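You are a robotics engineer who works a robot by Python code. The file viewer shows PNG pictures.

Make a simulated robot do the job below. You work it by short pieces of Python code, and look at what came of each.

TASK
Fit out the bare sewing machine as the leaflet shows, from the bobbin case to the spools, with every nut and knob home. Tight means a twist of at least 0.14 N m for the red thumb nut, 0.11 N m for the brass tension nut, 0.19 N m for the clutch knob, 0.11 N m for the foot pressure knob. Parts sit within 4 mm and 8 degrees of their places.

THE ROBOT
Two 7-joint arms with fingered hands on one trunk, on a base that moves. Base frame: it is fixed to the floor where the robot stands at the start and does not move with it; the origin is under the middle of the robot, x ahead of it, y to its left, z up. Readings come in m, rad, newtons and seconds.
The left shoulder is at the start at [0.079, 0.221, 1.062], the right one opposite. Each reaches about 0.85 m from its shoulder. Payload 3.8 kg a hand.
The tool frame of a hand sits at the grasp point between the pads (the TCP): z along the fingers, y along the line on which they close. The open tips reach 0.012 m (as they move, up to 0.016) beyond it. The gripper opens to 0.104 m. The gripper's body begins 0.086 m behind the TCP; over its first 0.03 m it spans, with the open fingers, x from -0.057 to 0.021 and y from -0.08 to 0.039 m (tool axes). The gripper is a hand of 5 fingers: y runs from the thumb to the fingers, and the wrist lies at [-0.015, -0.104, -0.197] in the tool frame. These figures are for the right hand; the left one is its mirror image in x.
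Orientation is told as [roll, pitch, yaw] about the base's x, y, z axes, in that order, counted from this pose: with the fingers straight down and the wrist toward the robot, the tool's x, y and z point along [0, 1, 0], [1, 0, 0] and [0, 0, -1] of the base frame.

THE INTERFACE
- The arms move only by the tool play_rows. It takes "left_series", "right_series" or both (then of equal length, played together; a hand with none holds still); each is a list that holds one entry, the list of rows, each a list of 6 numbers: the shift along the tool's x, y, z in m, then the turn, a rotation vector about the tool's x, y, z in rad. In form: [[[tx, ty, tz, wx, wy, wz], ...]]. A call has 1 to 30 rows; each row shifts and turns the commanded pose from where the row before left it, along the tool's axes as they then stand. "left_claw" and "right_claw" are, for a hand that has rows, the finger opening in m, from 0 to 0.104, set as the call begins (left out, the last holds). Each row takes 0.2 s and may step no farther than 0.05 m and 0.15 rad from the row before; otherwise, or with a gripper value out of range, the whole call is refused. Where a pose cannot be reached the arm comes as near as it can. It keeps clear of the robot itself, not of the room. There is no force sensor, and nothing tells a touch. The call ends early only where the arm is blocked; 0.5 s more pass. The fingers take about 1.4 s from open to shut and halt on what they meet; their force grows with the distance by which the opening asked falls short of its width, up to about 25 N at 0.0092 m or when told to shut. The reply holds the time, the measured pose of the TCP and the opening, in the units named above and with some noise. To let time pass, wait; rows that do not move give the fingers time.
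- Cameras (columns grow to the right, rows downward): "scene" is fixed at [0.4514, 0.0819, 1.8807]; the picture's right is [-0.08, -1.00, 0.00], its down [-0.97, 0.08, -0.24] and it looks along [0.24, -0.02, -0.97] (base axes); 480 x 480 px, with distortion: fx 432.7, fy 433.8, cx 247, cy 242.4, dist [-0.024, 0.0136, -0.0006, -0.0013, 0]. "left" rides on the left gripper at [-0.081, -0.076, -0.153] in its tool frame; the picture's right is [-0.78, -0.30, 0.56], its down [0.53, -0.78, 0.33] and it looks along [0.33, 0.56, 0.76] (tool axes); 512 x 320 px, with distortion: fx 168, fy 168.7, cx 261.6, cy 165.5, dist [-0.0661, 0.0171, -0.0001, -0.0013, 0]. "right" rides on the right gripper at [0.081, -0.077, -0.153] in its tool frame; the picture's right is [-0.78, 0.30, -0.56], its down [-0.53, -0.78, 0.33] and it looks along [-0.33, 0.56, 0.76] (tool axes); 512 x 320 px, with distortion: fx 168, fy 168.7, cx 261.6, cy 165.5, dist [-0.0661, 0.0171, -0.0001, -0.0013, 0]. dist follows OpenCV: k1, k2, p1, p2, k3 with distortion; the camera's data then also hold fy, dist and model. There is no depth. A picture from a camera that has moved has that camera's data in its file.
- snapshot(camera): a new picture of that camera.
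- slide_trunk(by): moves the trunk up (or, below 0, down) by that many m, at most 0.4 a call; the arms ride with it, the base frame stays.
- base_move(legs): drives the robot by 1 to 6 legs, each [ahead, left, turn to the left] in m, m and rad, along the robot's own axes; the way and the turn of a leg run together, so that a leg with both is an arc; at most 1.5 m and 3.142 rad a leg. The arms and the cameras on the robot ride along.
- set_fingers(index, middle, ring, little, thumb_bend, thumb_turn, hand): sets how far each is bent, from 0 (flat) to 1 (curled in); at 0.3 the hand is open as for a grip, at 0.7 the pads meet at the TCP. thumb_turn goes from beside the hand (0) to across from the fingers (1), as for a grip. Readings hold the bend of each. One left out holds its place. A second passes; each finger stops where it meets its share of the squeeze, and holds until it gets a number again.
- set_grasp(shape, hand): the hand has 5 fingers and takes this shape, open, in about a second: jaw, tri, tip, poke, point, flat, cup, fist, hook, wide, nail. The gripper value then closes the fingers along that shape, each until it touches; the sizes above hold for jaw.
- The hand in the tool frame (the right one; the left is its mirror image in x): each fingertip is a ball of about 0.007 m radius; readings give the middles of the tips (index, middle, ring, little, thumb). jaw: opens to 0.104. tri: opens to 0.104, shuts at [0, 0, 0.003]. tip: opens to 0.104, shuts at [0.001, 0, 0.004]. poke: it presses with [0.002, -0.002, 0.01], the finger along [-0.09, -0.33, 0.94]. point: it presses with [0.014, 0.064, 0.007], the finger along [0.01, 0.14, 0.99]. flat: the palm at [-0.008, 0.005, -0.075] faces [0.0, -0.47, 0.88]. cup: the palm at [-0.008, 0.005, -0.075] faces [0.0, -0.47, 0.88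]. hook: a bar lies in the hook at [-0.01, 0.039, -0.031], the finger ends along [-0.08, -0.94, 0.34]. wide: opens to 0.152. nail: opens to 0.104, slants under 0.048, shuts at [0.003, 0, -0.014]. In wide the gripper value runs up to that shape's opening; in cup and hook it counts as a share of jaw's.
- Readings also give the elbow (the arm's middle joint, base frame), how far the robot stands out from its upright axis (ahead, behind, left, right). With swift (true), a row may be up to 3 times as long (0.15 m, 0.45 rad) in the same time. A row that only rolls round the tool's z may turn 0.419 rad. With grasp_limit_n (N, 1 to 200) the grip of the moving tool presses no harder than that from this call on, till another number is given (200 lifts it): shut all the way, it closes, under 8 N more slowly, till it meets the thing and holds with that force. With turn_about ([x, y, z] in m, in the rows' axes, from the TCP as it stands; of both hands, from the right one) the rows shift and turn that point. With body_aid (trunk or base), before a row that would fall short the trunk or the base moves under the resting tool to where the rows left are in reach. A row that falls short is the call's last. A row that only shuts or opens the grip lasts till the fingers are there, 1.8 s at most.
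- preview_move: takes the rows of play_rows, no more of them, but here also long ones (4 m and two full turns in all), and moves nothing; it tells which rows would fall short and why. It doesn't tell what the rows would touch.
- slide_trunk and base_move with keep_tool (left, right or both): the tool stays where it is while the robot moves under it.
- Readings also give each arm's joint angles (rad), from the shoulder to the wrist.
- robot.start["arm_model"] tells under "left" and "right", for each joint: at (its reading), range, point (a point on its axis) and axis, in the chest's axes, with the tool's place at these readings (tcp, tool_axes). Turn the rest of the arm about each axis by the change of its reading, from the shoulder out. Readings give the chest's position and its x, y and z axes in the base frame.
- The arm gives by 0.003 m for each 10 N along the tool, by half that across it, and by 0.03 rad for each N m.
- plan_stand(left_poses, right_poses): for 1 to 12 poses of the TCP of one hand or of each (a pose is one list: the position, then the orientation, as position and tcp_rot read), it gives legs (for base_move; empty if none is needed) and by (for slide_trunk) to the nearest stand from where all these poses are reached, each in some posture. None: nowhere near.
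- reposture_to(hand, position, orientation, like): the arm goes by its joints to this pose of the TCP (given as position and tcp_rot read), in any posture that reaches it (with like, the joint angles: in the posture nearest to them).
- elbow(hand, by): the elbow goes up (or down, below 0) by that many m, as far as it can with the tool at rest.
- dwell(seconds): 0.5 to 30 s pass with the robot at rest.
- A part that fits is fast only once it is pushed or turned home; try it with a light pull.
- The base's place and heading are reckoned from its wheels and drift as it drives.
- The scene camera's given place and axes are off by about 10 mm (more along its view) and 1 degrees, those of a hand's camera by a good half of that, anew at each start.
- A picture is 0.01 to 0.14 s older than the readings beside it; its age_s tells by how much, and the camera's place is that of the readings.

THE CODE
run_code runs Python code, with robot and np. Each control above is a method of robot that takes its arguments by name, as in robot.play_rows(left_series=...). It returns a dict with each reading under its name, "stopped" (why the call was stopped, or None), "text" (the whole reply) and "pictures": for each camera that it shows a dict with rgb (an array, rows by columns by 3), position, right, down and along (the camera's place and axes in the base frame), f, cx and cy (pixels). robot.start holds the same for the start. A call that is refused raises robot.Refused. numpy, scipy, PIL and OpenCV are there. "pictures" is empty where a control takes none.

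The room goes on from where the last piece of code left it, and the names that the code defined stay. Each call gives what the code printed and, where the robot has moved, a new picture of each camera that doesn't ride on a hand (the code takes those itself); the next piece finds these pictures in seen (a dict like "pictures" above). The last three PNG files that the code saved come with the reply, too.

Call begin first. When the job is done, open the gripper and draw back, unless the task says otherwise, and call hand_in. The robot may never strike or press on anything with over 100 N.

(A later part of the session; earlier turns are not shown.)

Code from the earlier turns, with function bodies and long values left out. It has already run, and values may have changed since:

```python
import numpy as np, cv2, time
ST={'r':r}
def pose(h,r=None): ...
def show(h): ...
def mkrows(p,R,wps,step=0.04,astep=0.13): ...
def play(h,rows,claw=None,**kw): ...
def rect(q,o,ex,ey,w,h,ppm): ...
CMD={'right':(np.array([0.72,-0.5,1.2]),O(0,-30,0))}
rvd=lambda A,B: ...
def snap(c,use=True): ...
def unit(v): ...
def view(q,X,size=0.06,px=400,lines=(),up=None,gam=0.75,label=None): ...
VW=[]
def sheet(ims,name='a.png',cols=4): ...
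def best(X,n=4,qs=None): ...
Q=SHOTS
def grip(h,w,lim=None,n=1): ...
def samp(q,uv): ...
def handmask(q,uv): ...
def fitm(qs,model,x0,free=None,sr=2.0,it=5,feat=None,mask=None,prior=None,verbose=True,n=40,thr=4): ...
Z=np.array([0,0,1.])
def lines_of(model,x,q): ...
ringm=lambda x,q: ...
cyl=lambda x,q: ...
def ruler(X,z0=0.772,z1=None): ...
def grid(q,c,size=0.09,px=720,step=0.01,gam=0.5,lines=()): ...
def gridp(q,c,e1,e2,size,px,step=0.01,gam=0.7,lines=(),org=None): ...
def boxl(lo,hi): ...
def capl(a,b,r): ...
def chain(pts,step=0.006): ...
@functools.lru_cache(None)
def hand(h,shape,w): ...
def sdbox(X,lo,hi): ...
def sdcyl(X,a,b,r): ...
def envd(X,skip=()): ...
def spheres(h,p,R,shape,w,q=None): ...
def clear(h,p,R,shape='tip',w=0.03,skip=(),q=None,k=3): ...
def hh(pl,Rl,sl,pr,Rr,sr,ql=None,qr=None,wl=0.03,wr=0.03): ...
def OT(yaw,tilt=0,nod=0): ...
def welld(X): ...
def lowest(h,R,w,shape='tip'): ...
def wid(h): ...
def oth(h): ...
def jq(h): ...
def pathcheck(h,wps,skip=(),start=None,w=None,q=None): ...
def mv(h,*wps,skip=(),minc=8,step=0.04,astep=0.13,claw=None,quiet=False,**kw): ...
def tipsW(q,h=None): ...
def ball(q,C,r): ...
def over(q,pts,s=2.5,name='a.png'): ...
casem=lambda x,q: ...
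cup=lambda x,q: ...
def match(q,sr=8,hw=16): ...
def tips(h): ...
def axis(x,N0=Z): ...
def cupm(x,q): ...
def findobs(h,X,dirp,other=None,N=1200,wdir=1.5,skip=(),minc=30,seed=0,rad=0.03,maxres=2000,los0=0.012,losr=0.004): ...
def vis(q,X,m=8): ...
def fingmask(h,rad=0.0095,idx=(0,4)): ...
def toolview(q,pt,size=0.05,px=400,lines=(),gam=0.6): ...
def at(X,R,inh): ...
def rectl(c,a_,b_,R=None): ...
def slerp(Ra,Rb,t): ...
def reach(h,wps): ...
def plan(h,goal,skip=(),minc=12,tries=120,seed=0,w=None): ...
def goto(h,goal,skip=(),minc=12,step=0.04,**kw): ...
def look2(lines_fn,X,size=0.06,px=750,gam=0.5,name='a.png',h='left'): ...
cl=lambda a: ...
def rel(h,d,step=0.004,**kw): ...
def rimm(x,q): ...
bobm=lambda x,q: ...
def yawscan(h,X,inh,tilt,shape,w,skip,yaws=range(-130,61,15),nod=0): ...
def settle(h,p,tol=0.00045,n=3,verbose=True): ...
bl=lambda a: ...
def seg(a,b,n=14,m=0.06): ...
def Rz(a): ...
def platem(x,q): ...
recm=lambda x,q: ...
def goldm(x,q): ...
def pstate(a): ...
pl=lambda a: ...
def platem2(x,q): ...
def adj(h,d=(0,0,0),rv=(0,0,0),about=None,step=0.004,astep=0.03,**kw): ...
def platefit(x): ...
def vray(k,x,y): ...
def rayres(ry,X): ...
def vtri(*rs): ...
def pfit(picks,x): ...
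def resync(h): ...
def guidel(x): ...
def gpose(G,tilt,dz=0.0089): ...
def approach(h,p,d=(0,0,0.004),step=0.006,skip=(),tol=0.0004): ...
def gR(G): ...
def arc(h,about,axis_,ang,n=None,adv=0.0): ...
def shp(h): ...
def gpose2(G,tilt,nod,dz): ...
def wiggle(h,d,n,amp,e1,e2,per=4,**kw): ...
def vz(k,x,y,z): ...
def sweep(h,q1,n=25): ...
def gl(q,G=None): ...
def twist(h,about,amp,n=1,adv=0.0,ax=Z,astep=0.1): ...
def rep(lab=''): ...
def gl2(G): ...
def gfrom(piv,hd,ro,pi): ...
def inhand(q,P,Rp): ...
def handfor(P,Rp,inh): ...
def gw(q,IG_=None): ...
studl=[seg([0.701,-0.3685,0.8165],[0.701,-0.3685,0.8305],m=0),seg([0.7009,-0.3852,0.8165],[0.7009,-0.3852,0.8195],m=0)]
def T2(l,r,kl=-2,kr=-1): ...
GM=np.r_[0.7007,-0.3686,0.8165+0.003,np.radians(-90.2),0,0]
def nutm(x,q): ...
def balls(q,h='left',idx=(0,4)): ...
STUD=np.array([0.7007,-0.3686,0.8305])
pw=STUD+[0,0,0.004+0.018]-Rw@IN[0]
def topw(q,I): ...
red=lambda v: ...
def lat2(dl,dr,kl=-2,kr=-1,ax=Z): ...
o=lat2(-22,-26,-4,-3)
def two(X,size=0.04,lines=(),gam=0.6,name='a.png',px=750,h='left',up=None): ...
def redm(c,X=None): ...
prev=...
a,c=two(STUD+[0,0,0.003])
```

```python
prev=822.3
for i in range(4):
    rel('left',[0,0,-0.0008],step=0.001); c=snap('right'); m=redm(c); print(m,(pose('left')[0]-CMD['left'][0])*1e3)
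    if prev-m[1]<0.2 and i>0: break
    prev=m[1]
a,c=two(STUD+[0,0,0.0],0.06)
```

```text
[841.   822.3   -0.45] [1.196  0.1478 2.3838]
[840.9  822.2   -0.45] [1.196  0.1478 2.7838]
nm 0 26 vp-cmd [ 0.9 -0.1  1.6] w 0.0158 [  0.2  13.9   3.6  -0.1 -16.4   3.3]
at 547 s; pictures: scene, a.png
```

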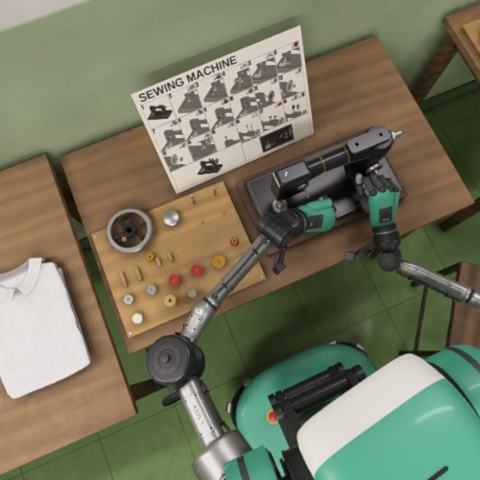

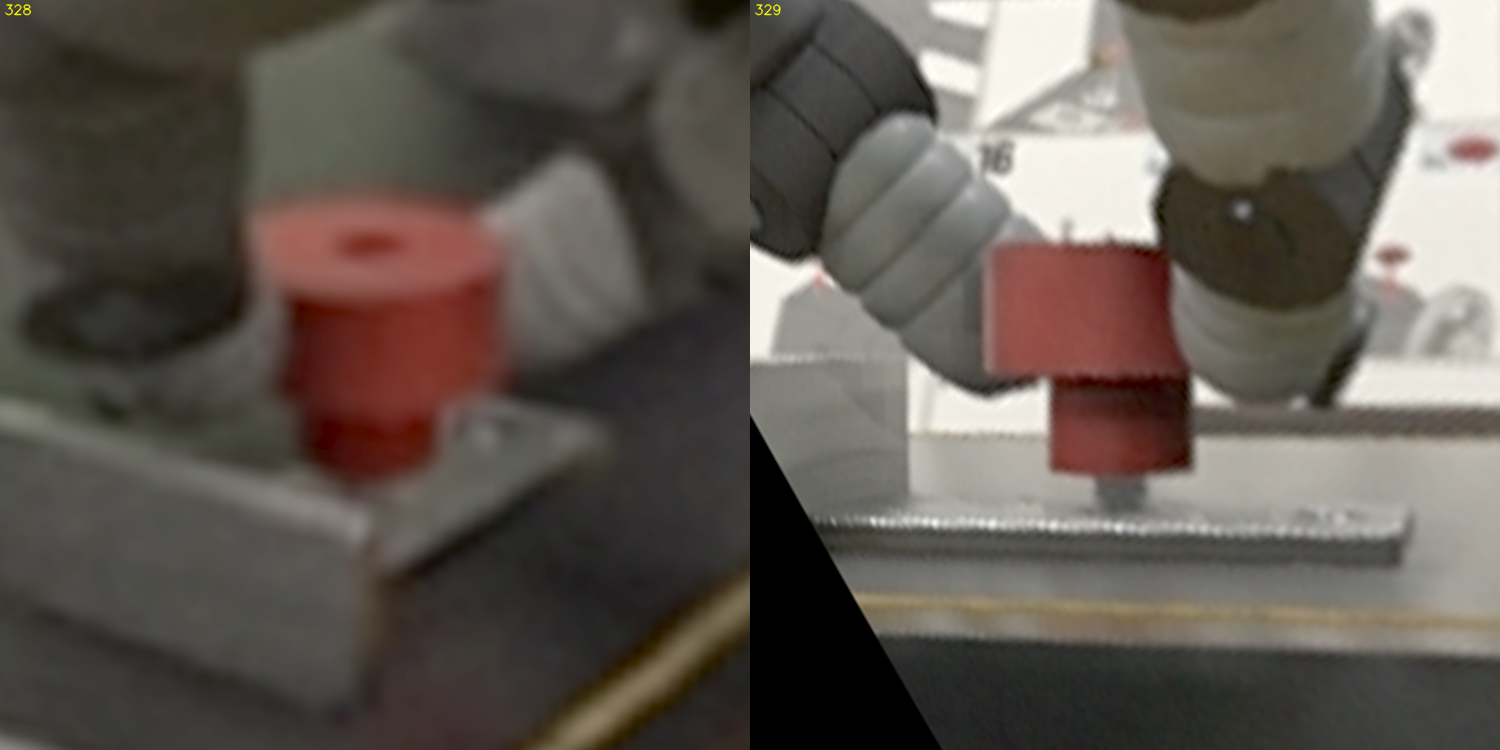

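```python
INL=np.array([-0.0005,-0.001,0.0035])
cor120=CMD['left'][0]+[0,0,0.0016]-at(np.r_[STUD[:2],0.8355],OT(-120,40),INL); print(cor120*1e3)
cor40=pw-at(np.r_[STUD[:2],0.8342+0.013],OT(-40,40),INL)+[0,0.0007,0]; print(cor40*1e3)
def rn(y,z):
    R=OT(y,40); s=(y+40)/-80; return at(np.r_[STUD[:2],z],R,INL)+cor40+(cor120-cor40)*s,R
def turnL(y0,y1,z0,z1,dy=5.0):
    n=int(np.ceil(abs(y1-y0)/dy)); wps=[rn(y0+(y1-y0)*i/n,z0+(z1-z0)*i/n) for i in range(1,n+1)]
    r=play('left',mkrows(*CMD['left'],wps,0.04,0.15)); CMD['left']=wps[-1]
    if r.get('stopped'): print('STOP',r['stopped'])
    return r
turnL(-120,-132,0.8345,0.8345,3); c=snap('right'); print(redm(c),(tips('left')[[0,4]].ravel()*1e3).round(1))
grip('left',0.026,n=2); c=snap('right'); print(redm(c))
for y in (-132,-90,-36): print(clear('left',*rn(y,0.844),'tip',0.027))
a,c=two(STUD+[0,0,0.0],0.06)
```

```text
[ 0.2942 -0.0366  0.0137]
[-0.7315  1.6241  0.4137]
[839.  822.3  -0.5] [  0.2  13.9   3.6  -0.1 -16.4   3.3]
[840.9 822.3  -0.4]
[(7.9, 'fence', 'thumb'), (15.4, 'tstud', 'palm'), (17.4, 'gbody', 'index')]
[(5.6, 'fence', 'thumb'), (17.1, 'gbody', 'thumb'), (20.6, 'bed', 'thumb')]
[(8.9, 'fence', 'thumb'), (18.7, 'gbody', 'thumb'), (19.9, 'arm', 'palm')]
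nm 0 25 vp-cmd [ 0.7 -0.4  0.6] w 0.0253 [  0.1  20.4   4.1   0.1 -20.1   2.4]
at 550 s; pictures: scene, a.png
```

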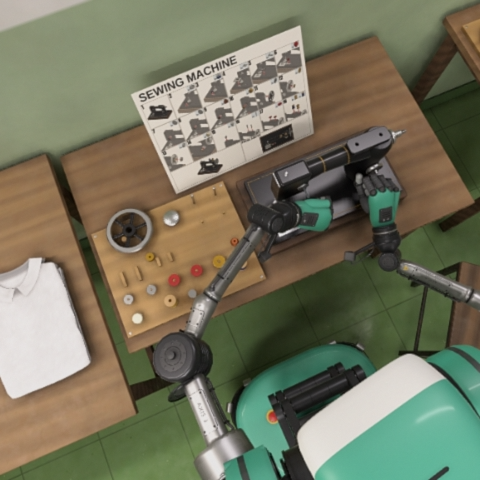

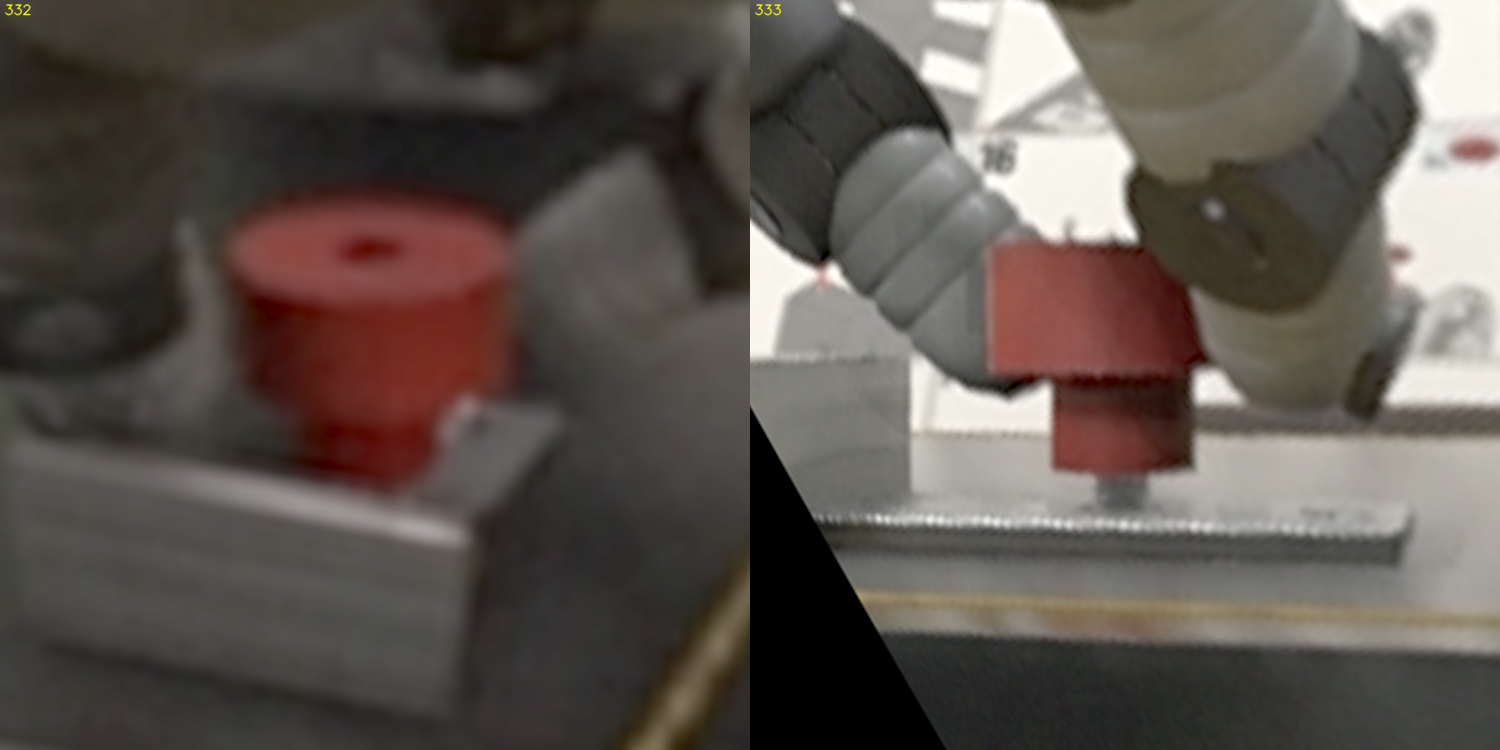

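```python
def strokeL(zg,lim=12,y0=-36,y1=-130,log=3):
    y=np.degrees(np.arctan2(CMD['left'][1][1,1],CMD['left'][1][0,1]))
    turnL(y,y,zg,zg) if False else None
    rel('left',[0,0,0.007],step=0.004); turnL(y,y0,zg+0.008,zg+0.008,8); P=rn(y0,zg); rel('left',P[0]-CMD['left'][0],step=0.004)
    grip('left',0.0,lim); out=[]
    def lg(yy):
        c=snap('right'); t=tips('left')[[0,4]]*1e3; e=rvd(CMD['left'][1],pose('left')[1]); print('%4d'%yy,redm(c)[1:],'w %.1f'%(ST['r']['left_grip_width']*1e3),t.ravel().round(1),((pose('left')[0]-CMD['left'][0])*1e3).round(1)); return c
    cs=[lg(y0)]; ys=np.linspace(y0,y1,log+1)
    for i in range(log): turnL(ys[i],ys[i+1],zg-0.0008,zg-0.0008); cs.append(lg(ys[i+1]))
    grip('left',0.026,n=2); return cs
cs=strokeL(0.8372)
sheet([view(q,STUD+[0,0,0.002],0.06,380,gam=0.6) for q in cs],'a.png',4)
```

```text
-36 [822.7  -0.6] w 14.1 [  0.2  14.8   4.5   0.  -15.6   3.9] [2.3 0.3 0.6]
 -67 [822.6   -0.45] w 13.4 [  0.2  14.8   4.5   0.  -15.6   3.9] [ 0.6  0.7 -1.4]
 -98 [822.3  -0.6] w 13.2 [ -1.   13.4   3.6   0.  -15.6   3.9] [ 1.   0.7 -1.3]
-130 [822.1   -0.65] w 13.2 [ -1.   13.4   3.6   0.  -15.6   3.9] [ 2.  -0.3  1.3]
at 563 s; pictures: scene, a.png
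```

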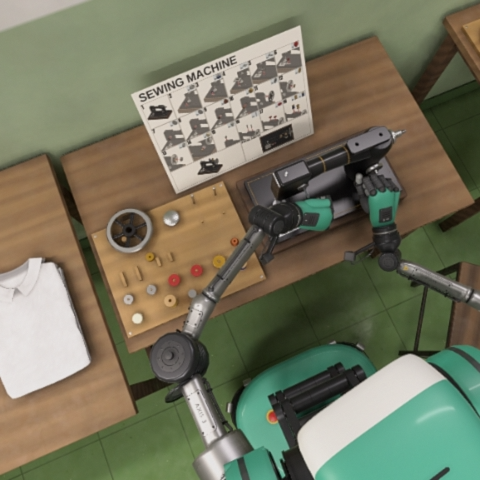

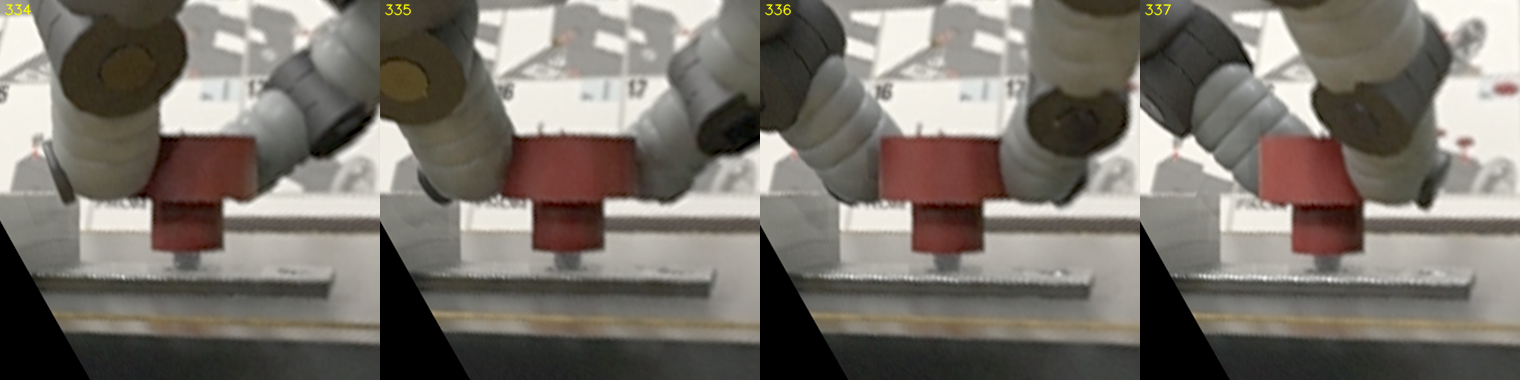

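```python
print(cs[0].keys())
REF=cs[0]
def fixq(c,ref):
    q=dict(c); 
    for k in ('position','right','down','along'): q[k]=ref[k]
    return q
def redm(c,X=None):
    c=fixq(c,REF); X=STUD if X is None else X
    d=X-c['position']; d[2]=0; d=unit(d); e1=np.cross(d,Z); ppm=20000; o=X-e1*0.008-Z*0.004
    im=rect(c,o,e1,-Z,0.016+1e-9,0.012+1e-9,ppm).astype(float); r=(im[...,0]-im[...,1])/(im.sum(-1)+30)
    pr=r[:,80:230].mean(1); th=(pr[:20].mean()+pr[-30:].mean())/2; i=np.where(pr<th)[0].min()
    return np.round([0,(o[2]-i/ppm)*1e3,0],2)
print([redm(q)[1] for q in [Q[329],Q[333]]+cs])
cs=strokeL(0.8372); cs+=strokeL(0.837)
sheet([view(q,STUD+[0,0,0.0],0.05,380,gam=0.6) for q in cs],'a.png',4)
```

```text
dict_keys(['position', 'right', 'down', 'along', 'f', 'cx', 'cy', 'fy', 'dist', 'model', 'age_s', 'rgb', 'cam', 'tp', 'tR', 'tips', 'q', 'ch', 'cmd', 'Rn', 'pn', 'rd', 'id', 'vp', 'vR', 'nm', 'm', 'dx'])
[np.float64(822.75), np.float64(822.8), np.float64(822.85), np.float64(822.85), np.float64(822.55), np.float64(822.6)]
 -36 [822.75   0.  ] w 12.9 [ -0.1  13.9   4.   -0.2 -16.5   3.6] [1.1 0.3 0.7]
 -67 [822.65   0.  ] w 13.5 [ -0.1  13.9   4.   -0.2 -16.5   3.6] [2.5 0.2 1.2]
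 -98 [822.3   0. ] w 13.6 [ -0.1  13.9   4.   -0.2 -16.5   3.6] [2.6 0.  1.3]
-130 [822.25   0.  ] w 13.6 [ -0.1  13.9   4.   -0.2 -16.5   3.6] [ 2.3 -0.   1.4]
 -36 [822.25   0.  ] w 18.9 [ -1.2  14.4   3.    0.5 -15.8   3.5] [0.9 0.7 0.2]
 -67 [822.2   0. ] w 17.9 [ -1.2  14.4   3.   -0.7 -14.6   3.3] [1.6 0.9 0.9]
 -98 [822.15   0.  ] w 17.0 [ -1.7  14.3   2.6  -1.2 -15.9   3.1] [1.8 0.5 1.1]
-130 [822.25   0.  ] w 17.1 [ -1.7  14.3   2.6  -1.4 -15.    3.2] [ 1.  -1.2  1.2]
at 588 s; pictures: scene, a.png
```

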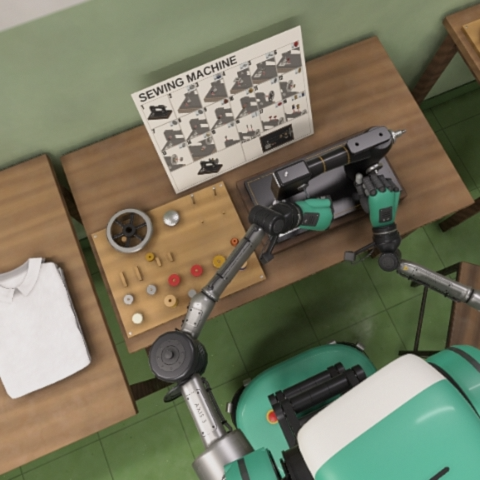

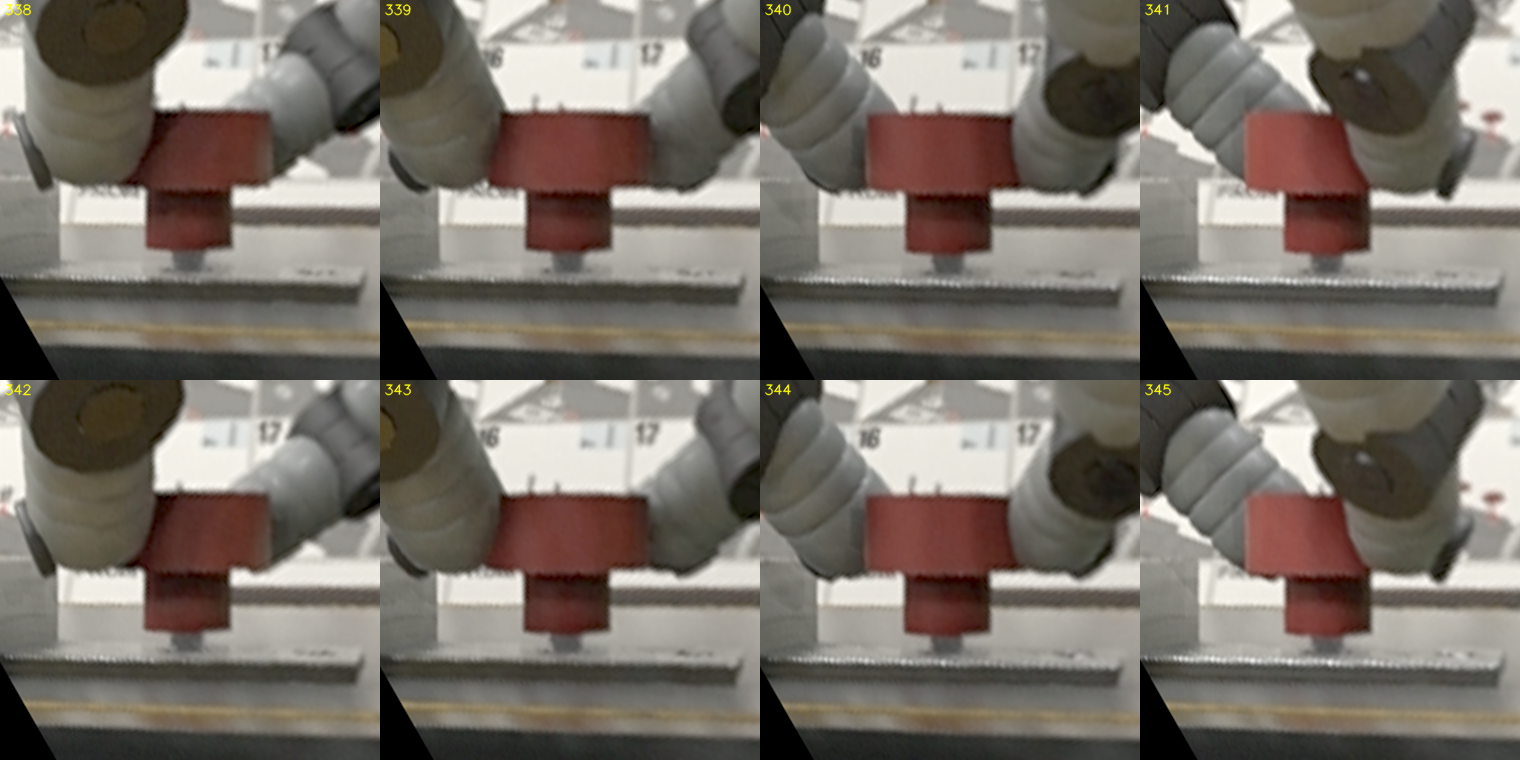

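```python
cs=[]
for i in range(3): cs+=strokeL(0.8366,log=1)
sheet([view(fixq(q,REF),STUD+[0,0,-0.004],0.03,500,gam=0.6) for q in cs],'a.png',3)
```

```text
-36 [822.2   0. ] w 16.3 [ -0.2  14.1   2.4   0.5 -16.5   3.1] [2.4 0.9 0.9]
-130 [822.2   0. ] w 15.6 [ -2.6  14.6   4.7  -0.8 -14.5   3.5] [ 1.9  0.1 -0.6]
 -36 [822.   0.] w 14.7 [ -1.3  14.3   3.3   0.  -16.2   3.1] [ 2.5  0.1 -0.4]
-130 [821.9   0. ] w 14.2 [ -1.3  14.3   3.3  -1.7 -15.9   2.2] [ 2.7 -0.9  0.5]
 -36 [821.85   0.  ] w 14.6 [ -1.2  13.    3.9   0.2 -16.2   3.3] [ 3.5 -0.2 -1.3]
-130 [821.45   0.  ] w 13.7 [ -1.2  13.    3.9  -0.4 -16.2   3.2] [ 2.3 -1.2  0.1]
at 624 s; pictures: scene, a.png
```

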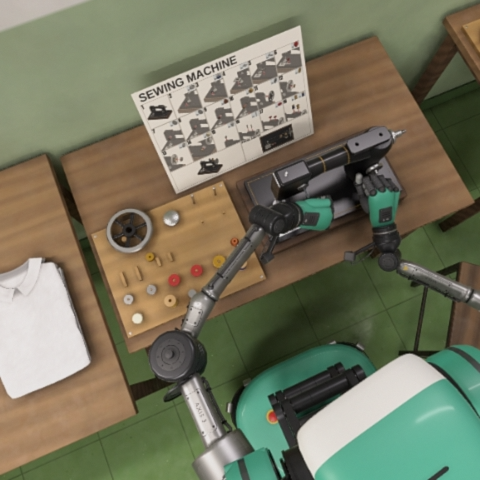

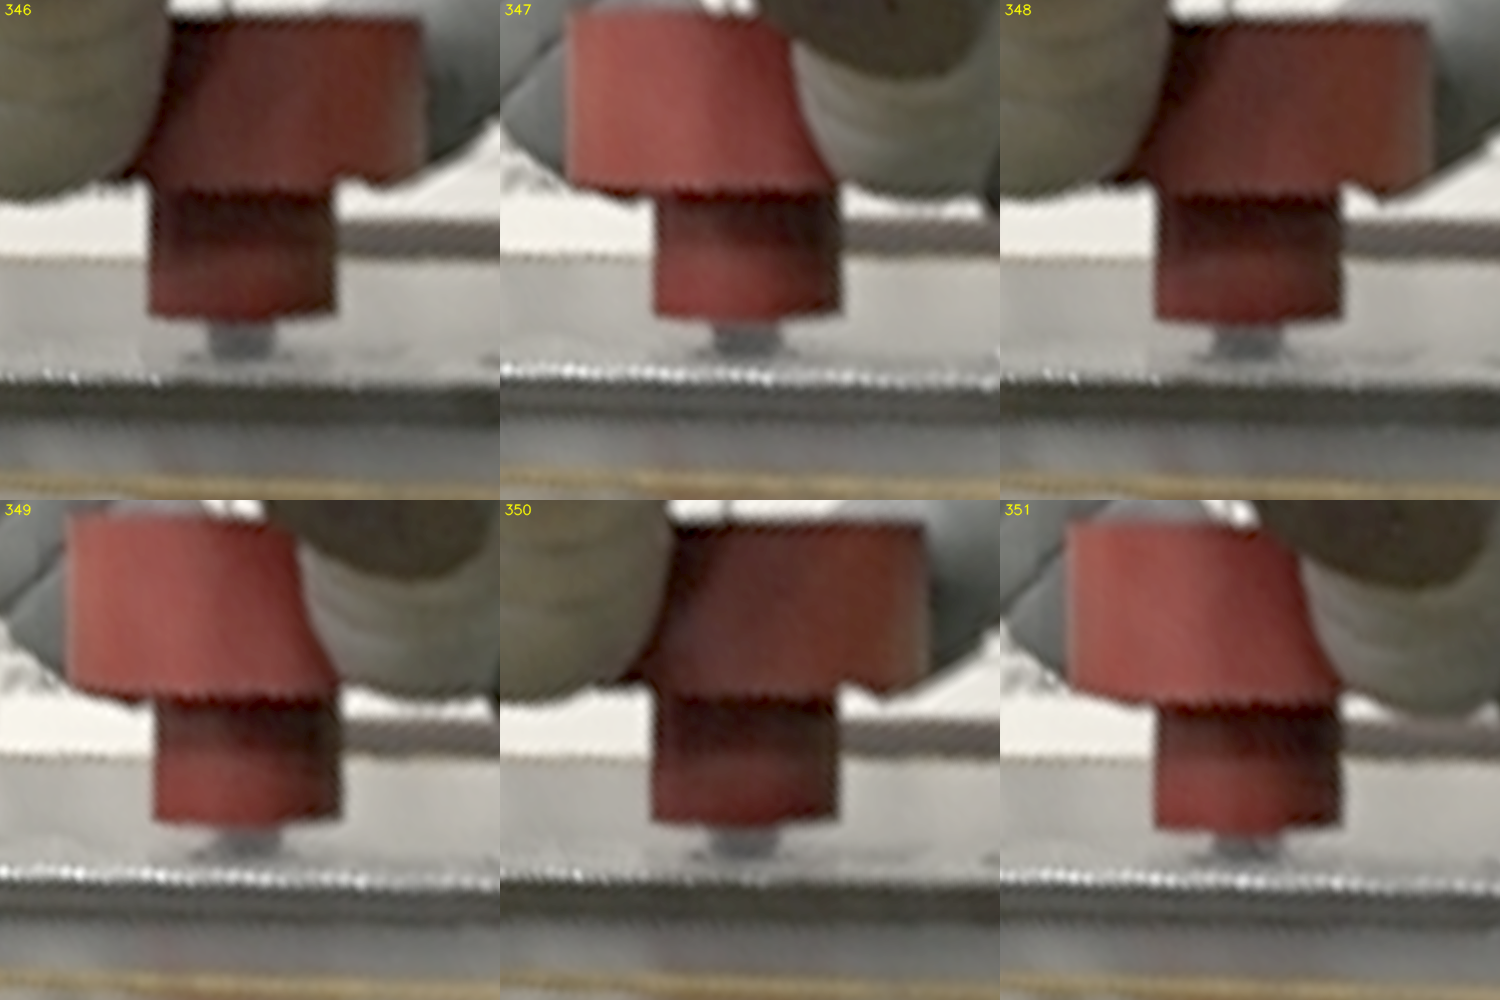

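```python
print([clear('left',*rn(y,0.8354),'tip',0.016,k=1) for y in (-60,-90,-120)])
cs=[]
for i in range(4):
    cs+=strokeL(0.8364,log=1)
sheet([view(fixq(q,REF),STUD+[0,0,-0.004],0.03,380,gam=0.6) for q in cs],'a.png',4)
```

```text
[[(3.0, 'fence', 'thumb')], [(1.7, 'fence', 'thumb')], [(2.5, 'fence', 'thumb')]]
 -36 [821.6   0. ] w 13.8 [ -1.3  13.4   3.9  -0.1 -16.9   2.9] [ 2.4 -1.8 -0. ]
-130 [821.2   0. ] w 14.9 [  0.2  12.4   4.    0.  -16.    2.3] [ 1.8 -1.1 -0.2]
 -36 [821.35   0.  ] w 16.3 [ -0.8  13.4   4.    0.3 -16.4   2.5] [ 1.2 -1.2 -0.6]
-130 [820.9   0. ] w 15.0 [ -2.   14.5   3.8  -0.9 -15.4   2.8] [ 2.6 -0.9  0.2]
 -36 [821.2   0. ] w 15.2 [ -0.7  12.8   4.2  -0.1 -16.1   3.1] [ 2.1  0.2 -1.3]
-130 [820.85   0.  ] w 14.6 [ -0.7  12.8   4.2  -1.8 -16.1   2.8] [ 3.2 -1.4  0.2]
 -36 [821.   0.] w 15.9 [ -0.6  12.9   2.9   0.3 -17.4   3.2] [ 2.4 -1.1 -0.8]
-130 [820.3   0. ] w 16.6 [  0.   13.9   4.2  -0.7 -15.7   3.3] [ 2.7 -1.6 -1. ]
at 672 s; pictures: scene, a.png
```

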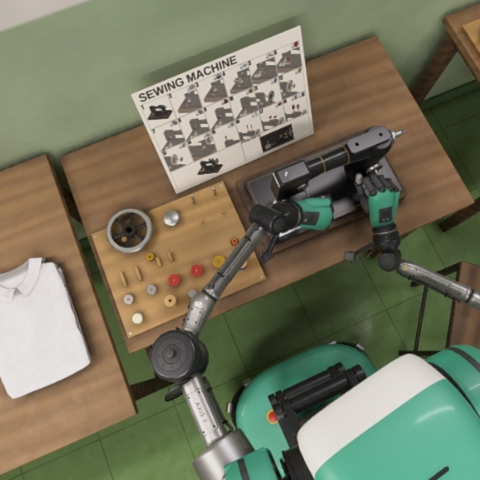

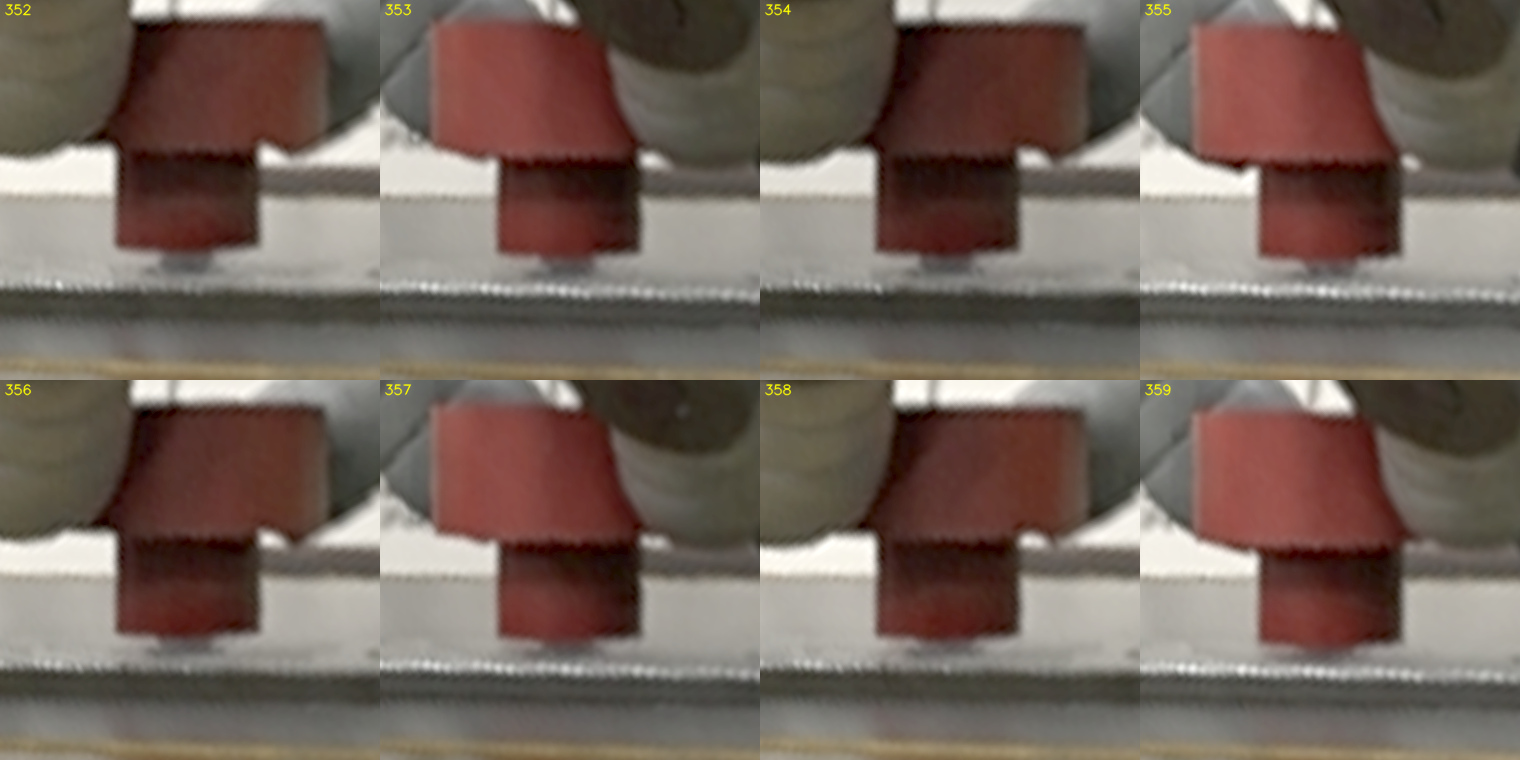

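```python
def yawof(h): R=CMD[h][1]; return np.degrees(np.arctan2(R[1,1],R[0,1]))
def strokeT(zg,lim=12,y0=-36,y1=-130,dy=10,thr=4.0):
    y=yawof('left'); rel('left',[0,0,0.007],step=0.004); turnL(y,y0,zg+0.008,zg+0.008,8); P=rn(y0,zg); rel('left',P[0]-CMD['left'][0],step=0.004)
    grip('left',0.0,lim); y=y0; L=[]
    t=tips('left')*1e3; L.append(round(t[0,0]-t[4,0],1))
    while y>y1+0.1:
        yn=max(y1,y-dy); turnL(y,yn,zg-0.0005,zg-0.0005); y=yn; t=tips('left')*1e3; L.append(round(t[0,0]-t[4,0],1))
        if abs(L[-1]+0.8)>thr: break
    c=snap('right'); print(y,[float(v) for v in L],redm(c)[1],'w %.1f'%(ST['r']['left_grip_width']*1e3),t[[0,4]].ravel().round(1)); return c,y>y1+0.1 or abs(L[-1]+0.8)>thr
cs=[]
for i in range(4):
    c,hit=strokeT(0.8360); cs.append(c)
    if hit: break
    grip('left',0.026,n=2)
sheet([view(fixq(q,REF),STUD+[0,0,0.0],0.05,380,gam=0.6) for q in cs],'a.png',4)
```

```text
-130 [-0.5, -1.0, -0.8, -0.8, -0.8, -0.2, -0.2, 0.3, 0.3, 0.7, 1.7] 820.2 w 12.8 [  0.4  12.7   4.5  -1.3 -16.8   3.1]
-130 [-1.5, -1.5, -1.5, -1.5, 0.2, 0.2, 0.5, -0.8, -0.6, -0.4, -0.7] 819.8 w 14.2 [ -0.7  14.1   3.5   0.  -15.7   3.3]
-130 [-0.9, -1.1, -1.1, -0.6, -0.6, 0.6, -0.1, -1.0, -1.8, -1.8, -0.4] 819.5 w 13.2 [ -0.4  13.1   3.8   0.  -16.1   3.3]
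-130 [-1.1, 0.3, 0.3, 0.3, 0.3, 0.3, 0.3, -0.3, 0.5, 0.5, -0.2] 819.25 w 15.6 [ -1.1  12.8   4.4  -0.9 -16.1   3.6]
at 735 s; pictures: scene, a.png
```

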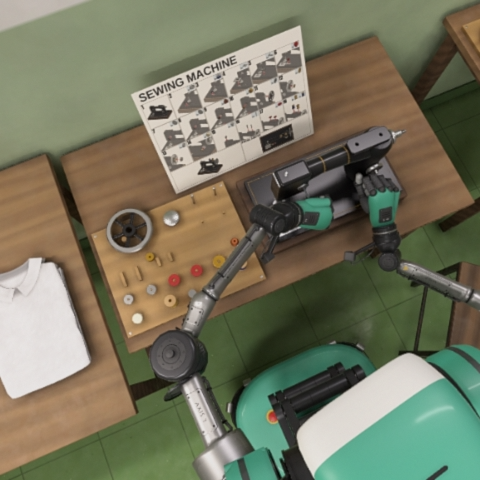

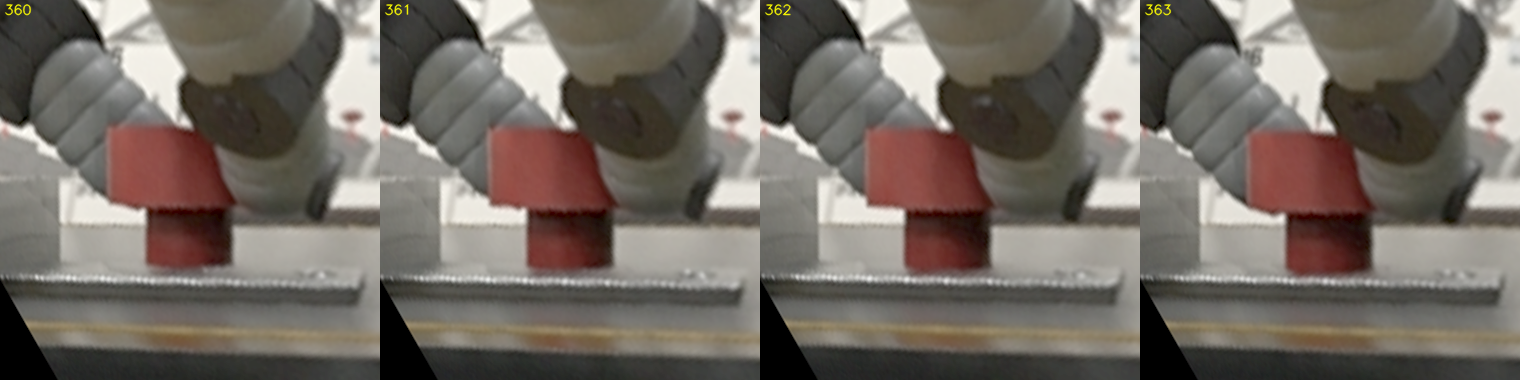

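```python
cs=[]
for i in range(3):
    c,hit=strokeT(0.8356); cs.append(c)
    if hit: break
    grip('left',0.026,n=2)
sheet([view(fixq(q,REF),STUD+[0,0,0.0],0.05,500,gam=0.6) for q in cs],'a.png',3)
```

```text
-130 [-1.7, -1.7, -1.7, -2.3, -2.3, -0.8, -0.8, -1.5, -1.6, -1.6, -1.6] 819.1 w 16.3 [ -2.1  13.    4.2  -0.5 -17.2   2.4]
-130 [-1.8, -1.8, -1.8, -1.8, -0.5, -0.5, 0.3, 0.3, 1.6, -1.5, -1.0] 819.6 w 14.6 [ -0.2  12.7   3.8   0.8 -15.3   3.8]
-130 [-1.8, -1.2, 0.1, -0.6, -0.6, 2.2, 1.2, 1.0, 1.0, 0.8, -4.9] 819.9 w 16.8 [ -1.2  12.7   4.    3.7 -14.5   2.2]
at 780 s; pictures: scene, a.png
```

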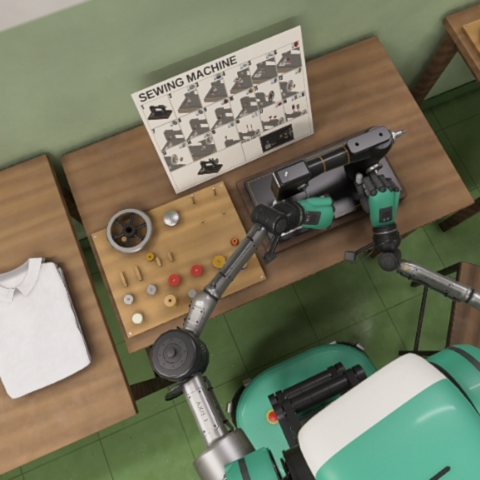

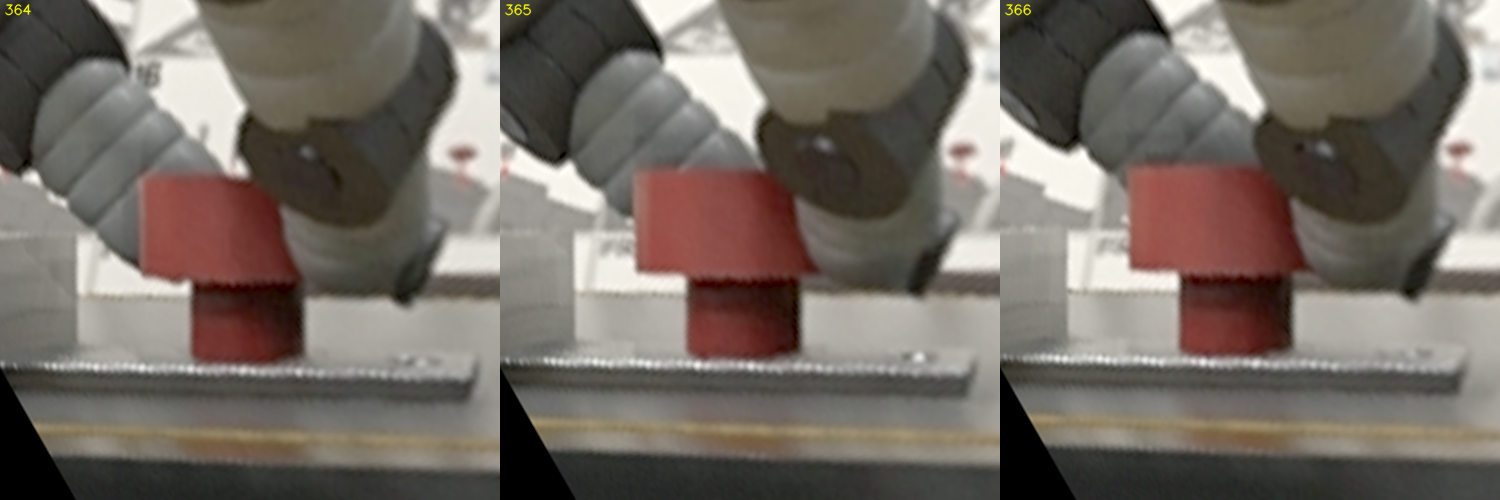

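```python
show('left'); print((pose('left')[0]-CMD['left'][0])*1e3, rvd(CMD['left'][1],pose('left')[1]))
grip('left',0.028,n=3); rel('left',[0,0,0.01],step=0.003)
c=snap('right'); print(c['nm'],c['position']-Q[364]['position'],c['position']-REF['position'],c['dx'])
show('right')
a=Q[364]['rgb'].astype(int); b=c['rgb'].astype(int)
im=np.stack([a.mean(-1),b.mean(-1),b.mean(-1)],-1).astype(np.uint8)
cv2.imwrite('b.png',cv2.resize(im[...,::-1],None,fx=3,fy=3,interpolation=cv2.INTER_CUBIC))
sheet([view(q,STUD+[0,0,0.0],0.06,750,studl+guidel(GM+[0,0,0.0005,0,0,0]),gam=0.6) for q in (Q[333],c)],'a.png',2)
```

```text
left p [ 0.7035 -0.3717  0.8357] rpy [  39.6    0.5 -129.2] w 0.0168 q [ 1.58  0.21 -1.44  1.29  1.85 -0.81 -1.63] t 780.1
[ 4.4097 -3.3318 -2.3662] [-0.0101  0.0004 -0.0146]
23 [ 0.0001 -0.0006  0.0001] [-0.0001 -0.0005 -0.0002] [-0.0003 -0.     -0.0004 -0.0004  0.0001  0.0002]
right p [ 0.7289 -0.5056  0.8643] rpy [  8.1 -75.3 -16.3] w 0.096 q [ 0.28  1.   -0.56  1.95 -1.37 -0.97  2.16] t 783.3
at 783 s; pictures: scene, b.png, a.png
```

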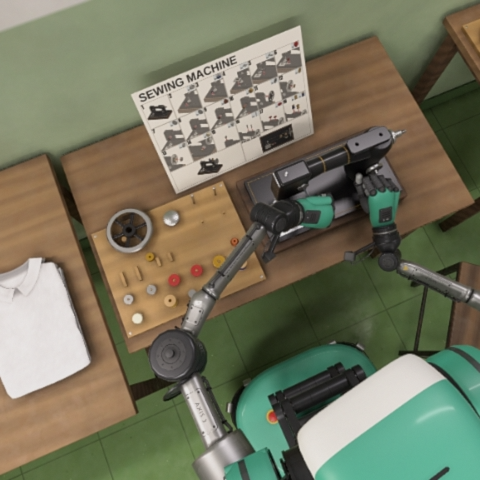

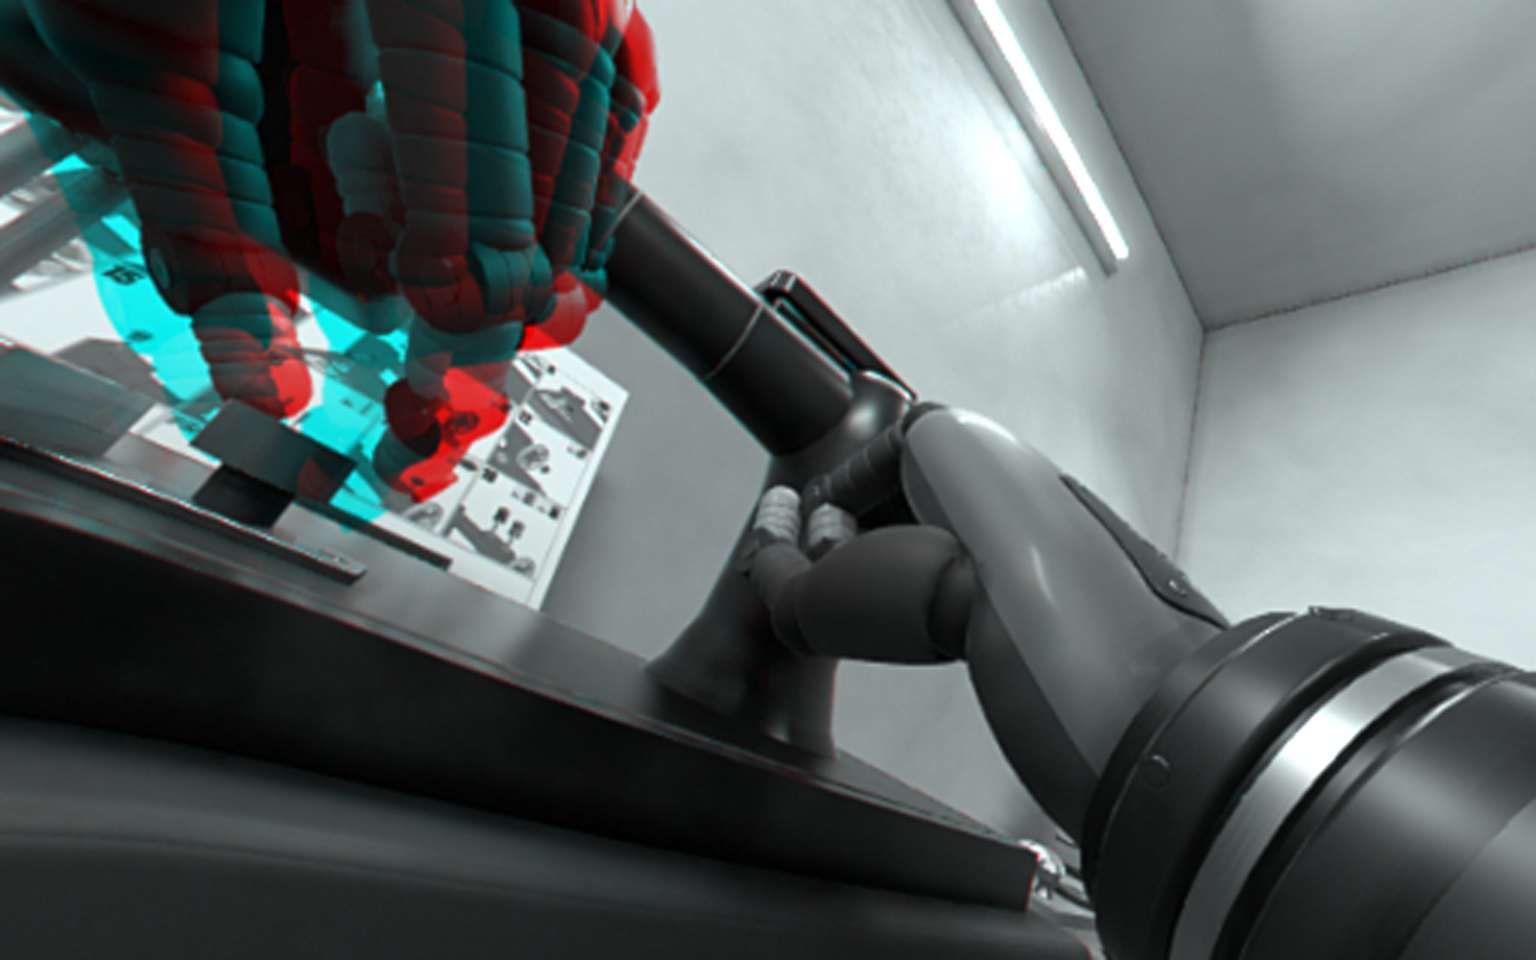

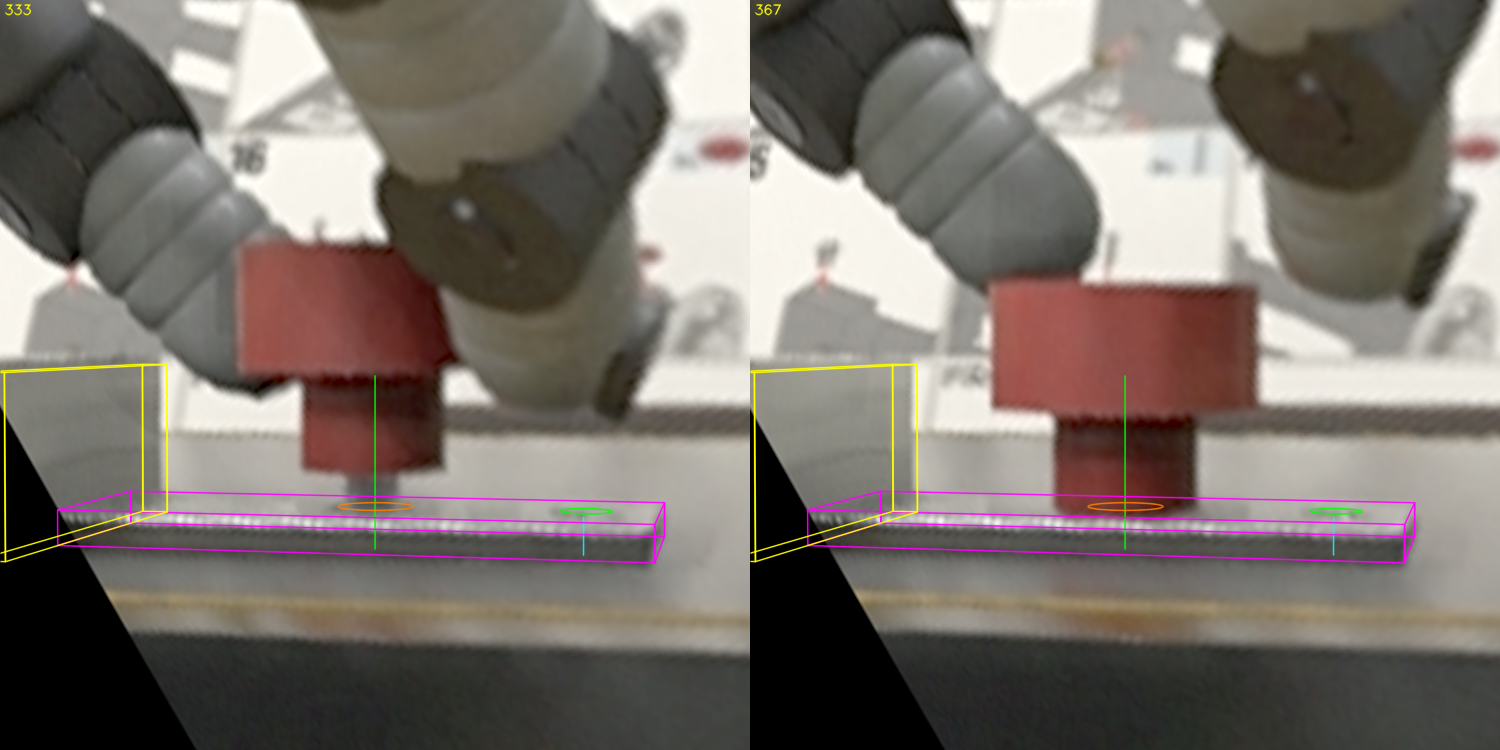

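```python
turnL(-130,-38,0.845,0.845,8); P=rn(-38,0.8325); rel('left',P[0]-CMD['left'][0]+[0.0008,-0.0006,0],step=0.004)
def avgerr(h): return (pose(h)[0]-CMD[h][0])*1e3
print('open',avgerr('left').round(1))
grip('left',0.0,6); print('shut',avgerr('left').round(1),ST['r']['left_grip_width'])
cs=[snap('right')]
for i in range(7):
    rel('left',[0,0,0.001],step=0.001); t=tips('left')*1e3; print(i+1,avgerr('left').round(1),t[[0,4]].ravel().round(1),'%.1f'%(ST['r']['left_grip_width']*1e3))
    if i%2==0: cs.append(snap('right'))
    if ST['r']['left_grip_width']<0.012: break
grip('left',0.027,n=2); print('open',avgerr('left').round(1)); cs.append(snap('right'))
sheet([view(q,STUD+[0,0,0.002],0.05,500,gam=0.6) for q in cs],'a.png',3)
```

```text
open [ 5.3 -0.5 -2.1]
shut [ 5.4 -0.1 -2.2] 0.0172
1 [ 5.6 -0.4 -2.7] [ -1.4  10.3   3.3  -0.4 -20.9   3.3] 14.0
2 [ 4.7 -0.9 -3.3] [ -1.4  10.5   3.9   0.2 -19.9   3.1] 13.9
3 [ 4.7 -0.9 -3.8] [ -1.4  10.5   3.9  -1.3 -19.7   2.5] 13.7
4 [ 4.3 -0.7 -3.9] [ -1.4  10.5   3.9  -1.3 -19.7   2.5] 13.6
5 [ 5.3 -1.2 -3.2] [ -1.4  10.5   3.9  -1.6 -20.6   2.2] 13.1
6 [ 5.2 -1.4 -3.8] [ -1.4  10.5   3.9  -1.6 -20.6   2.2] 12.7
7 [ 4.9 -0.5 -3.9] [ -1.4  10.5   3.9  -1.6 -20.6   2.2] 12.4
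open [ 3.8 -1.5 -2.1]
at 794 s; pictures: scene, a.png
```

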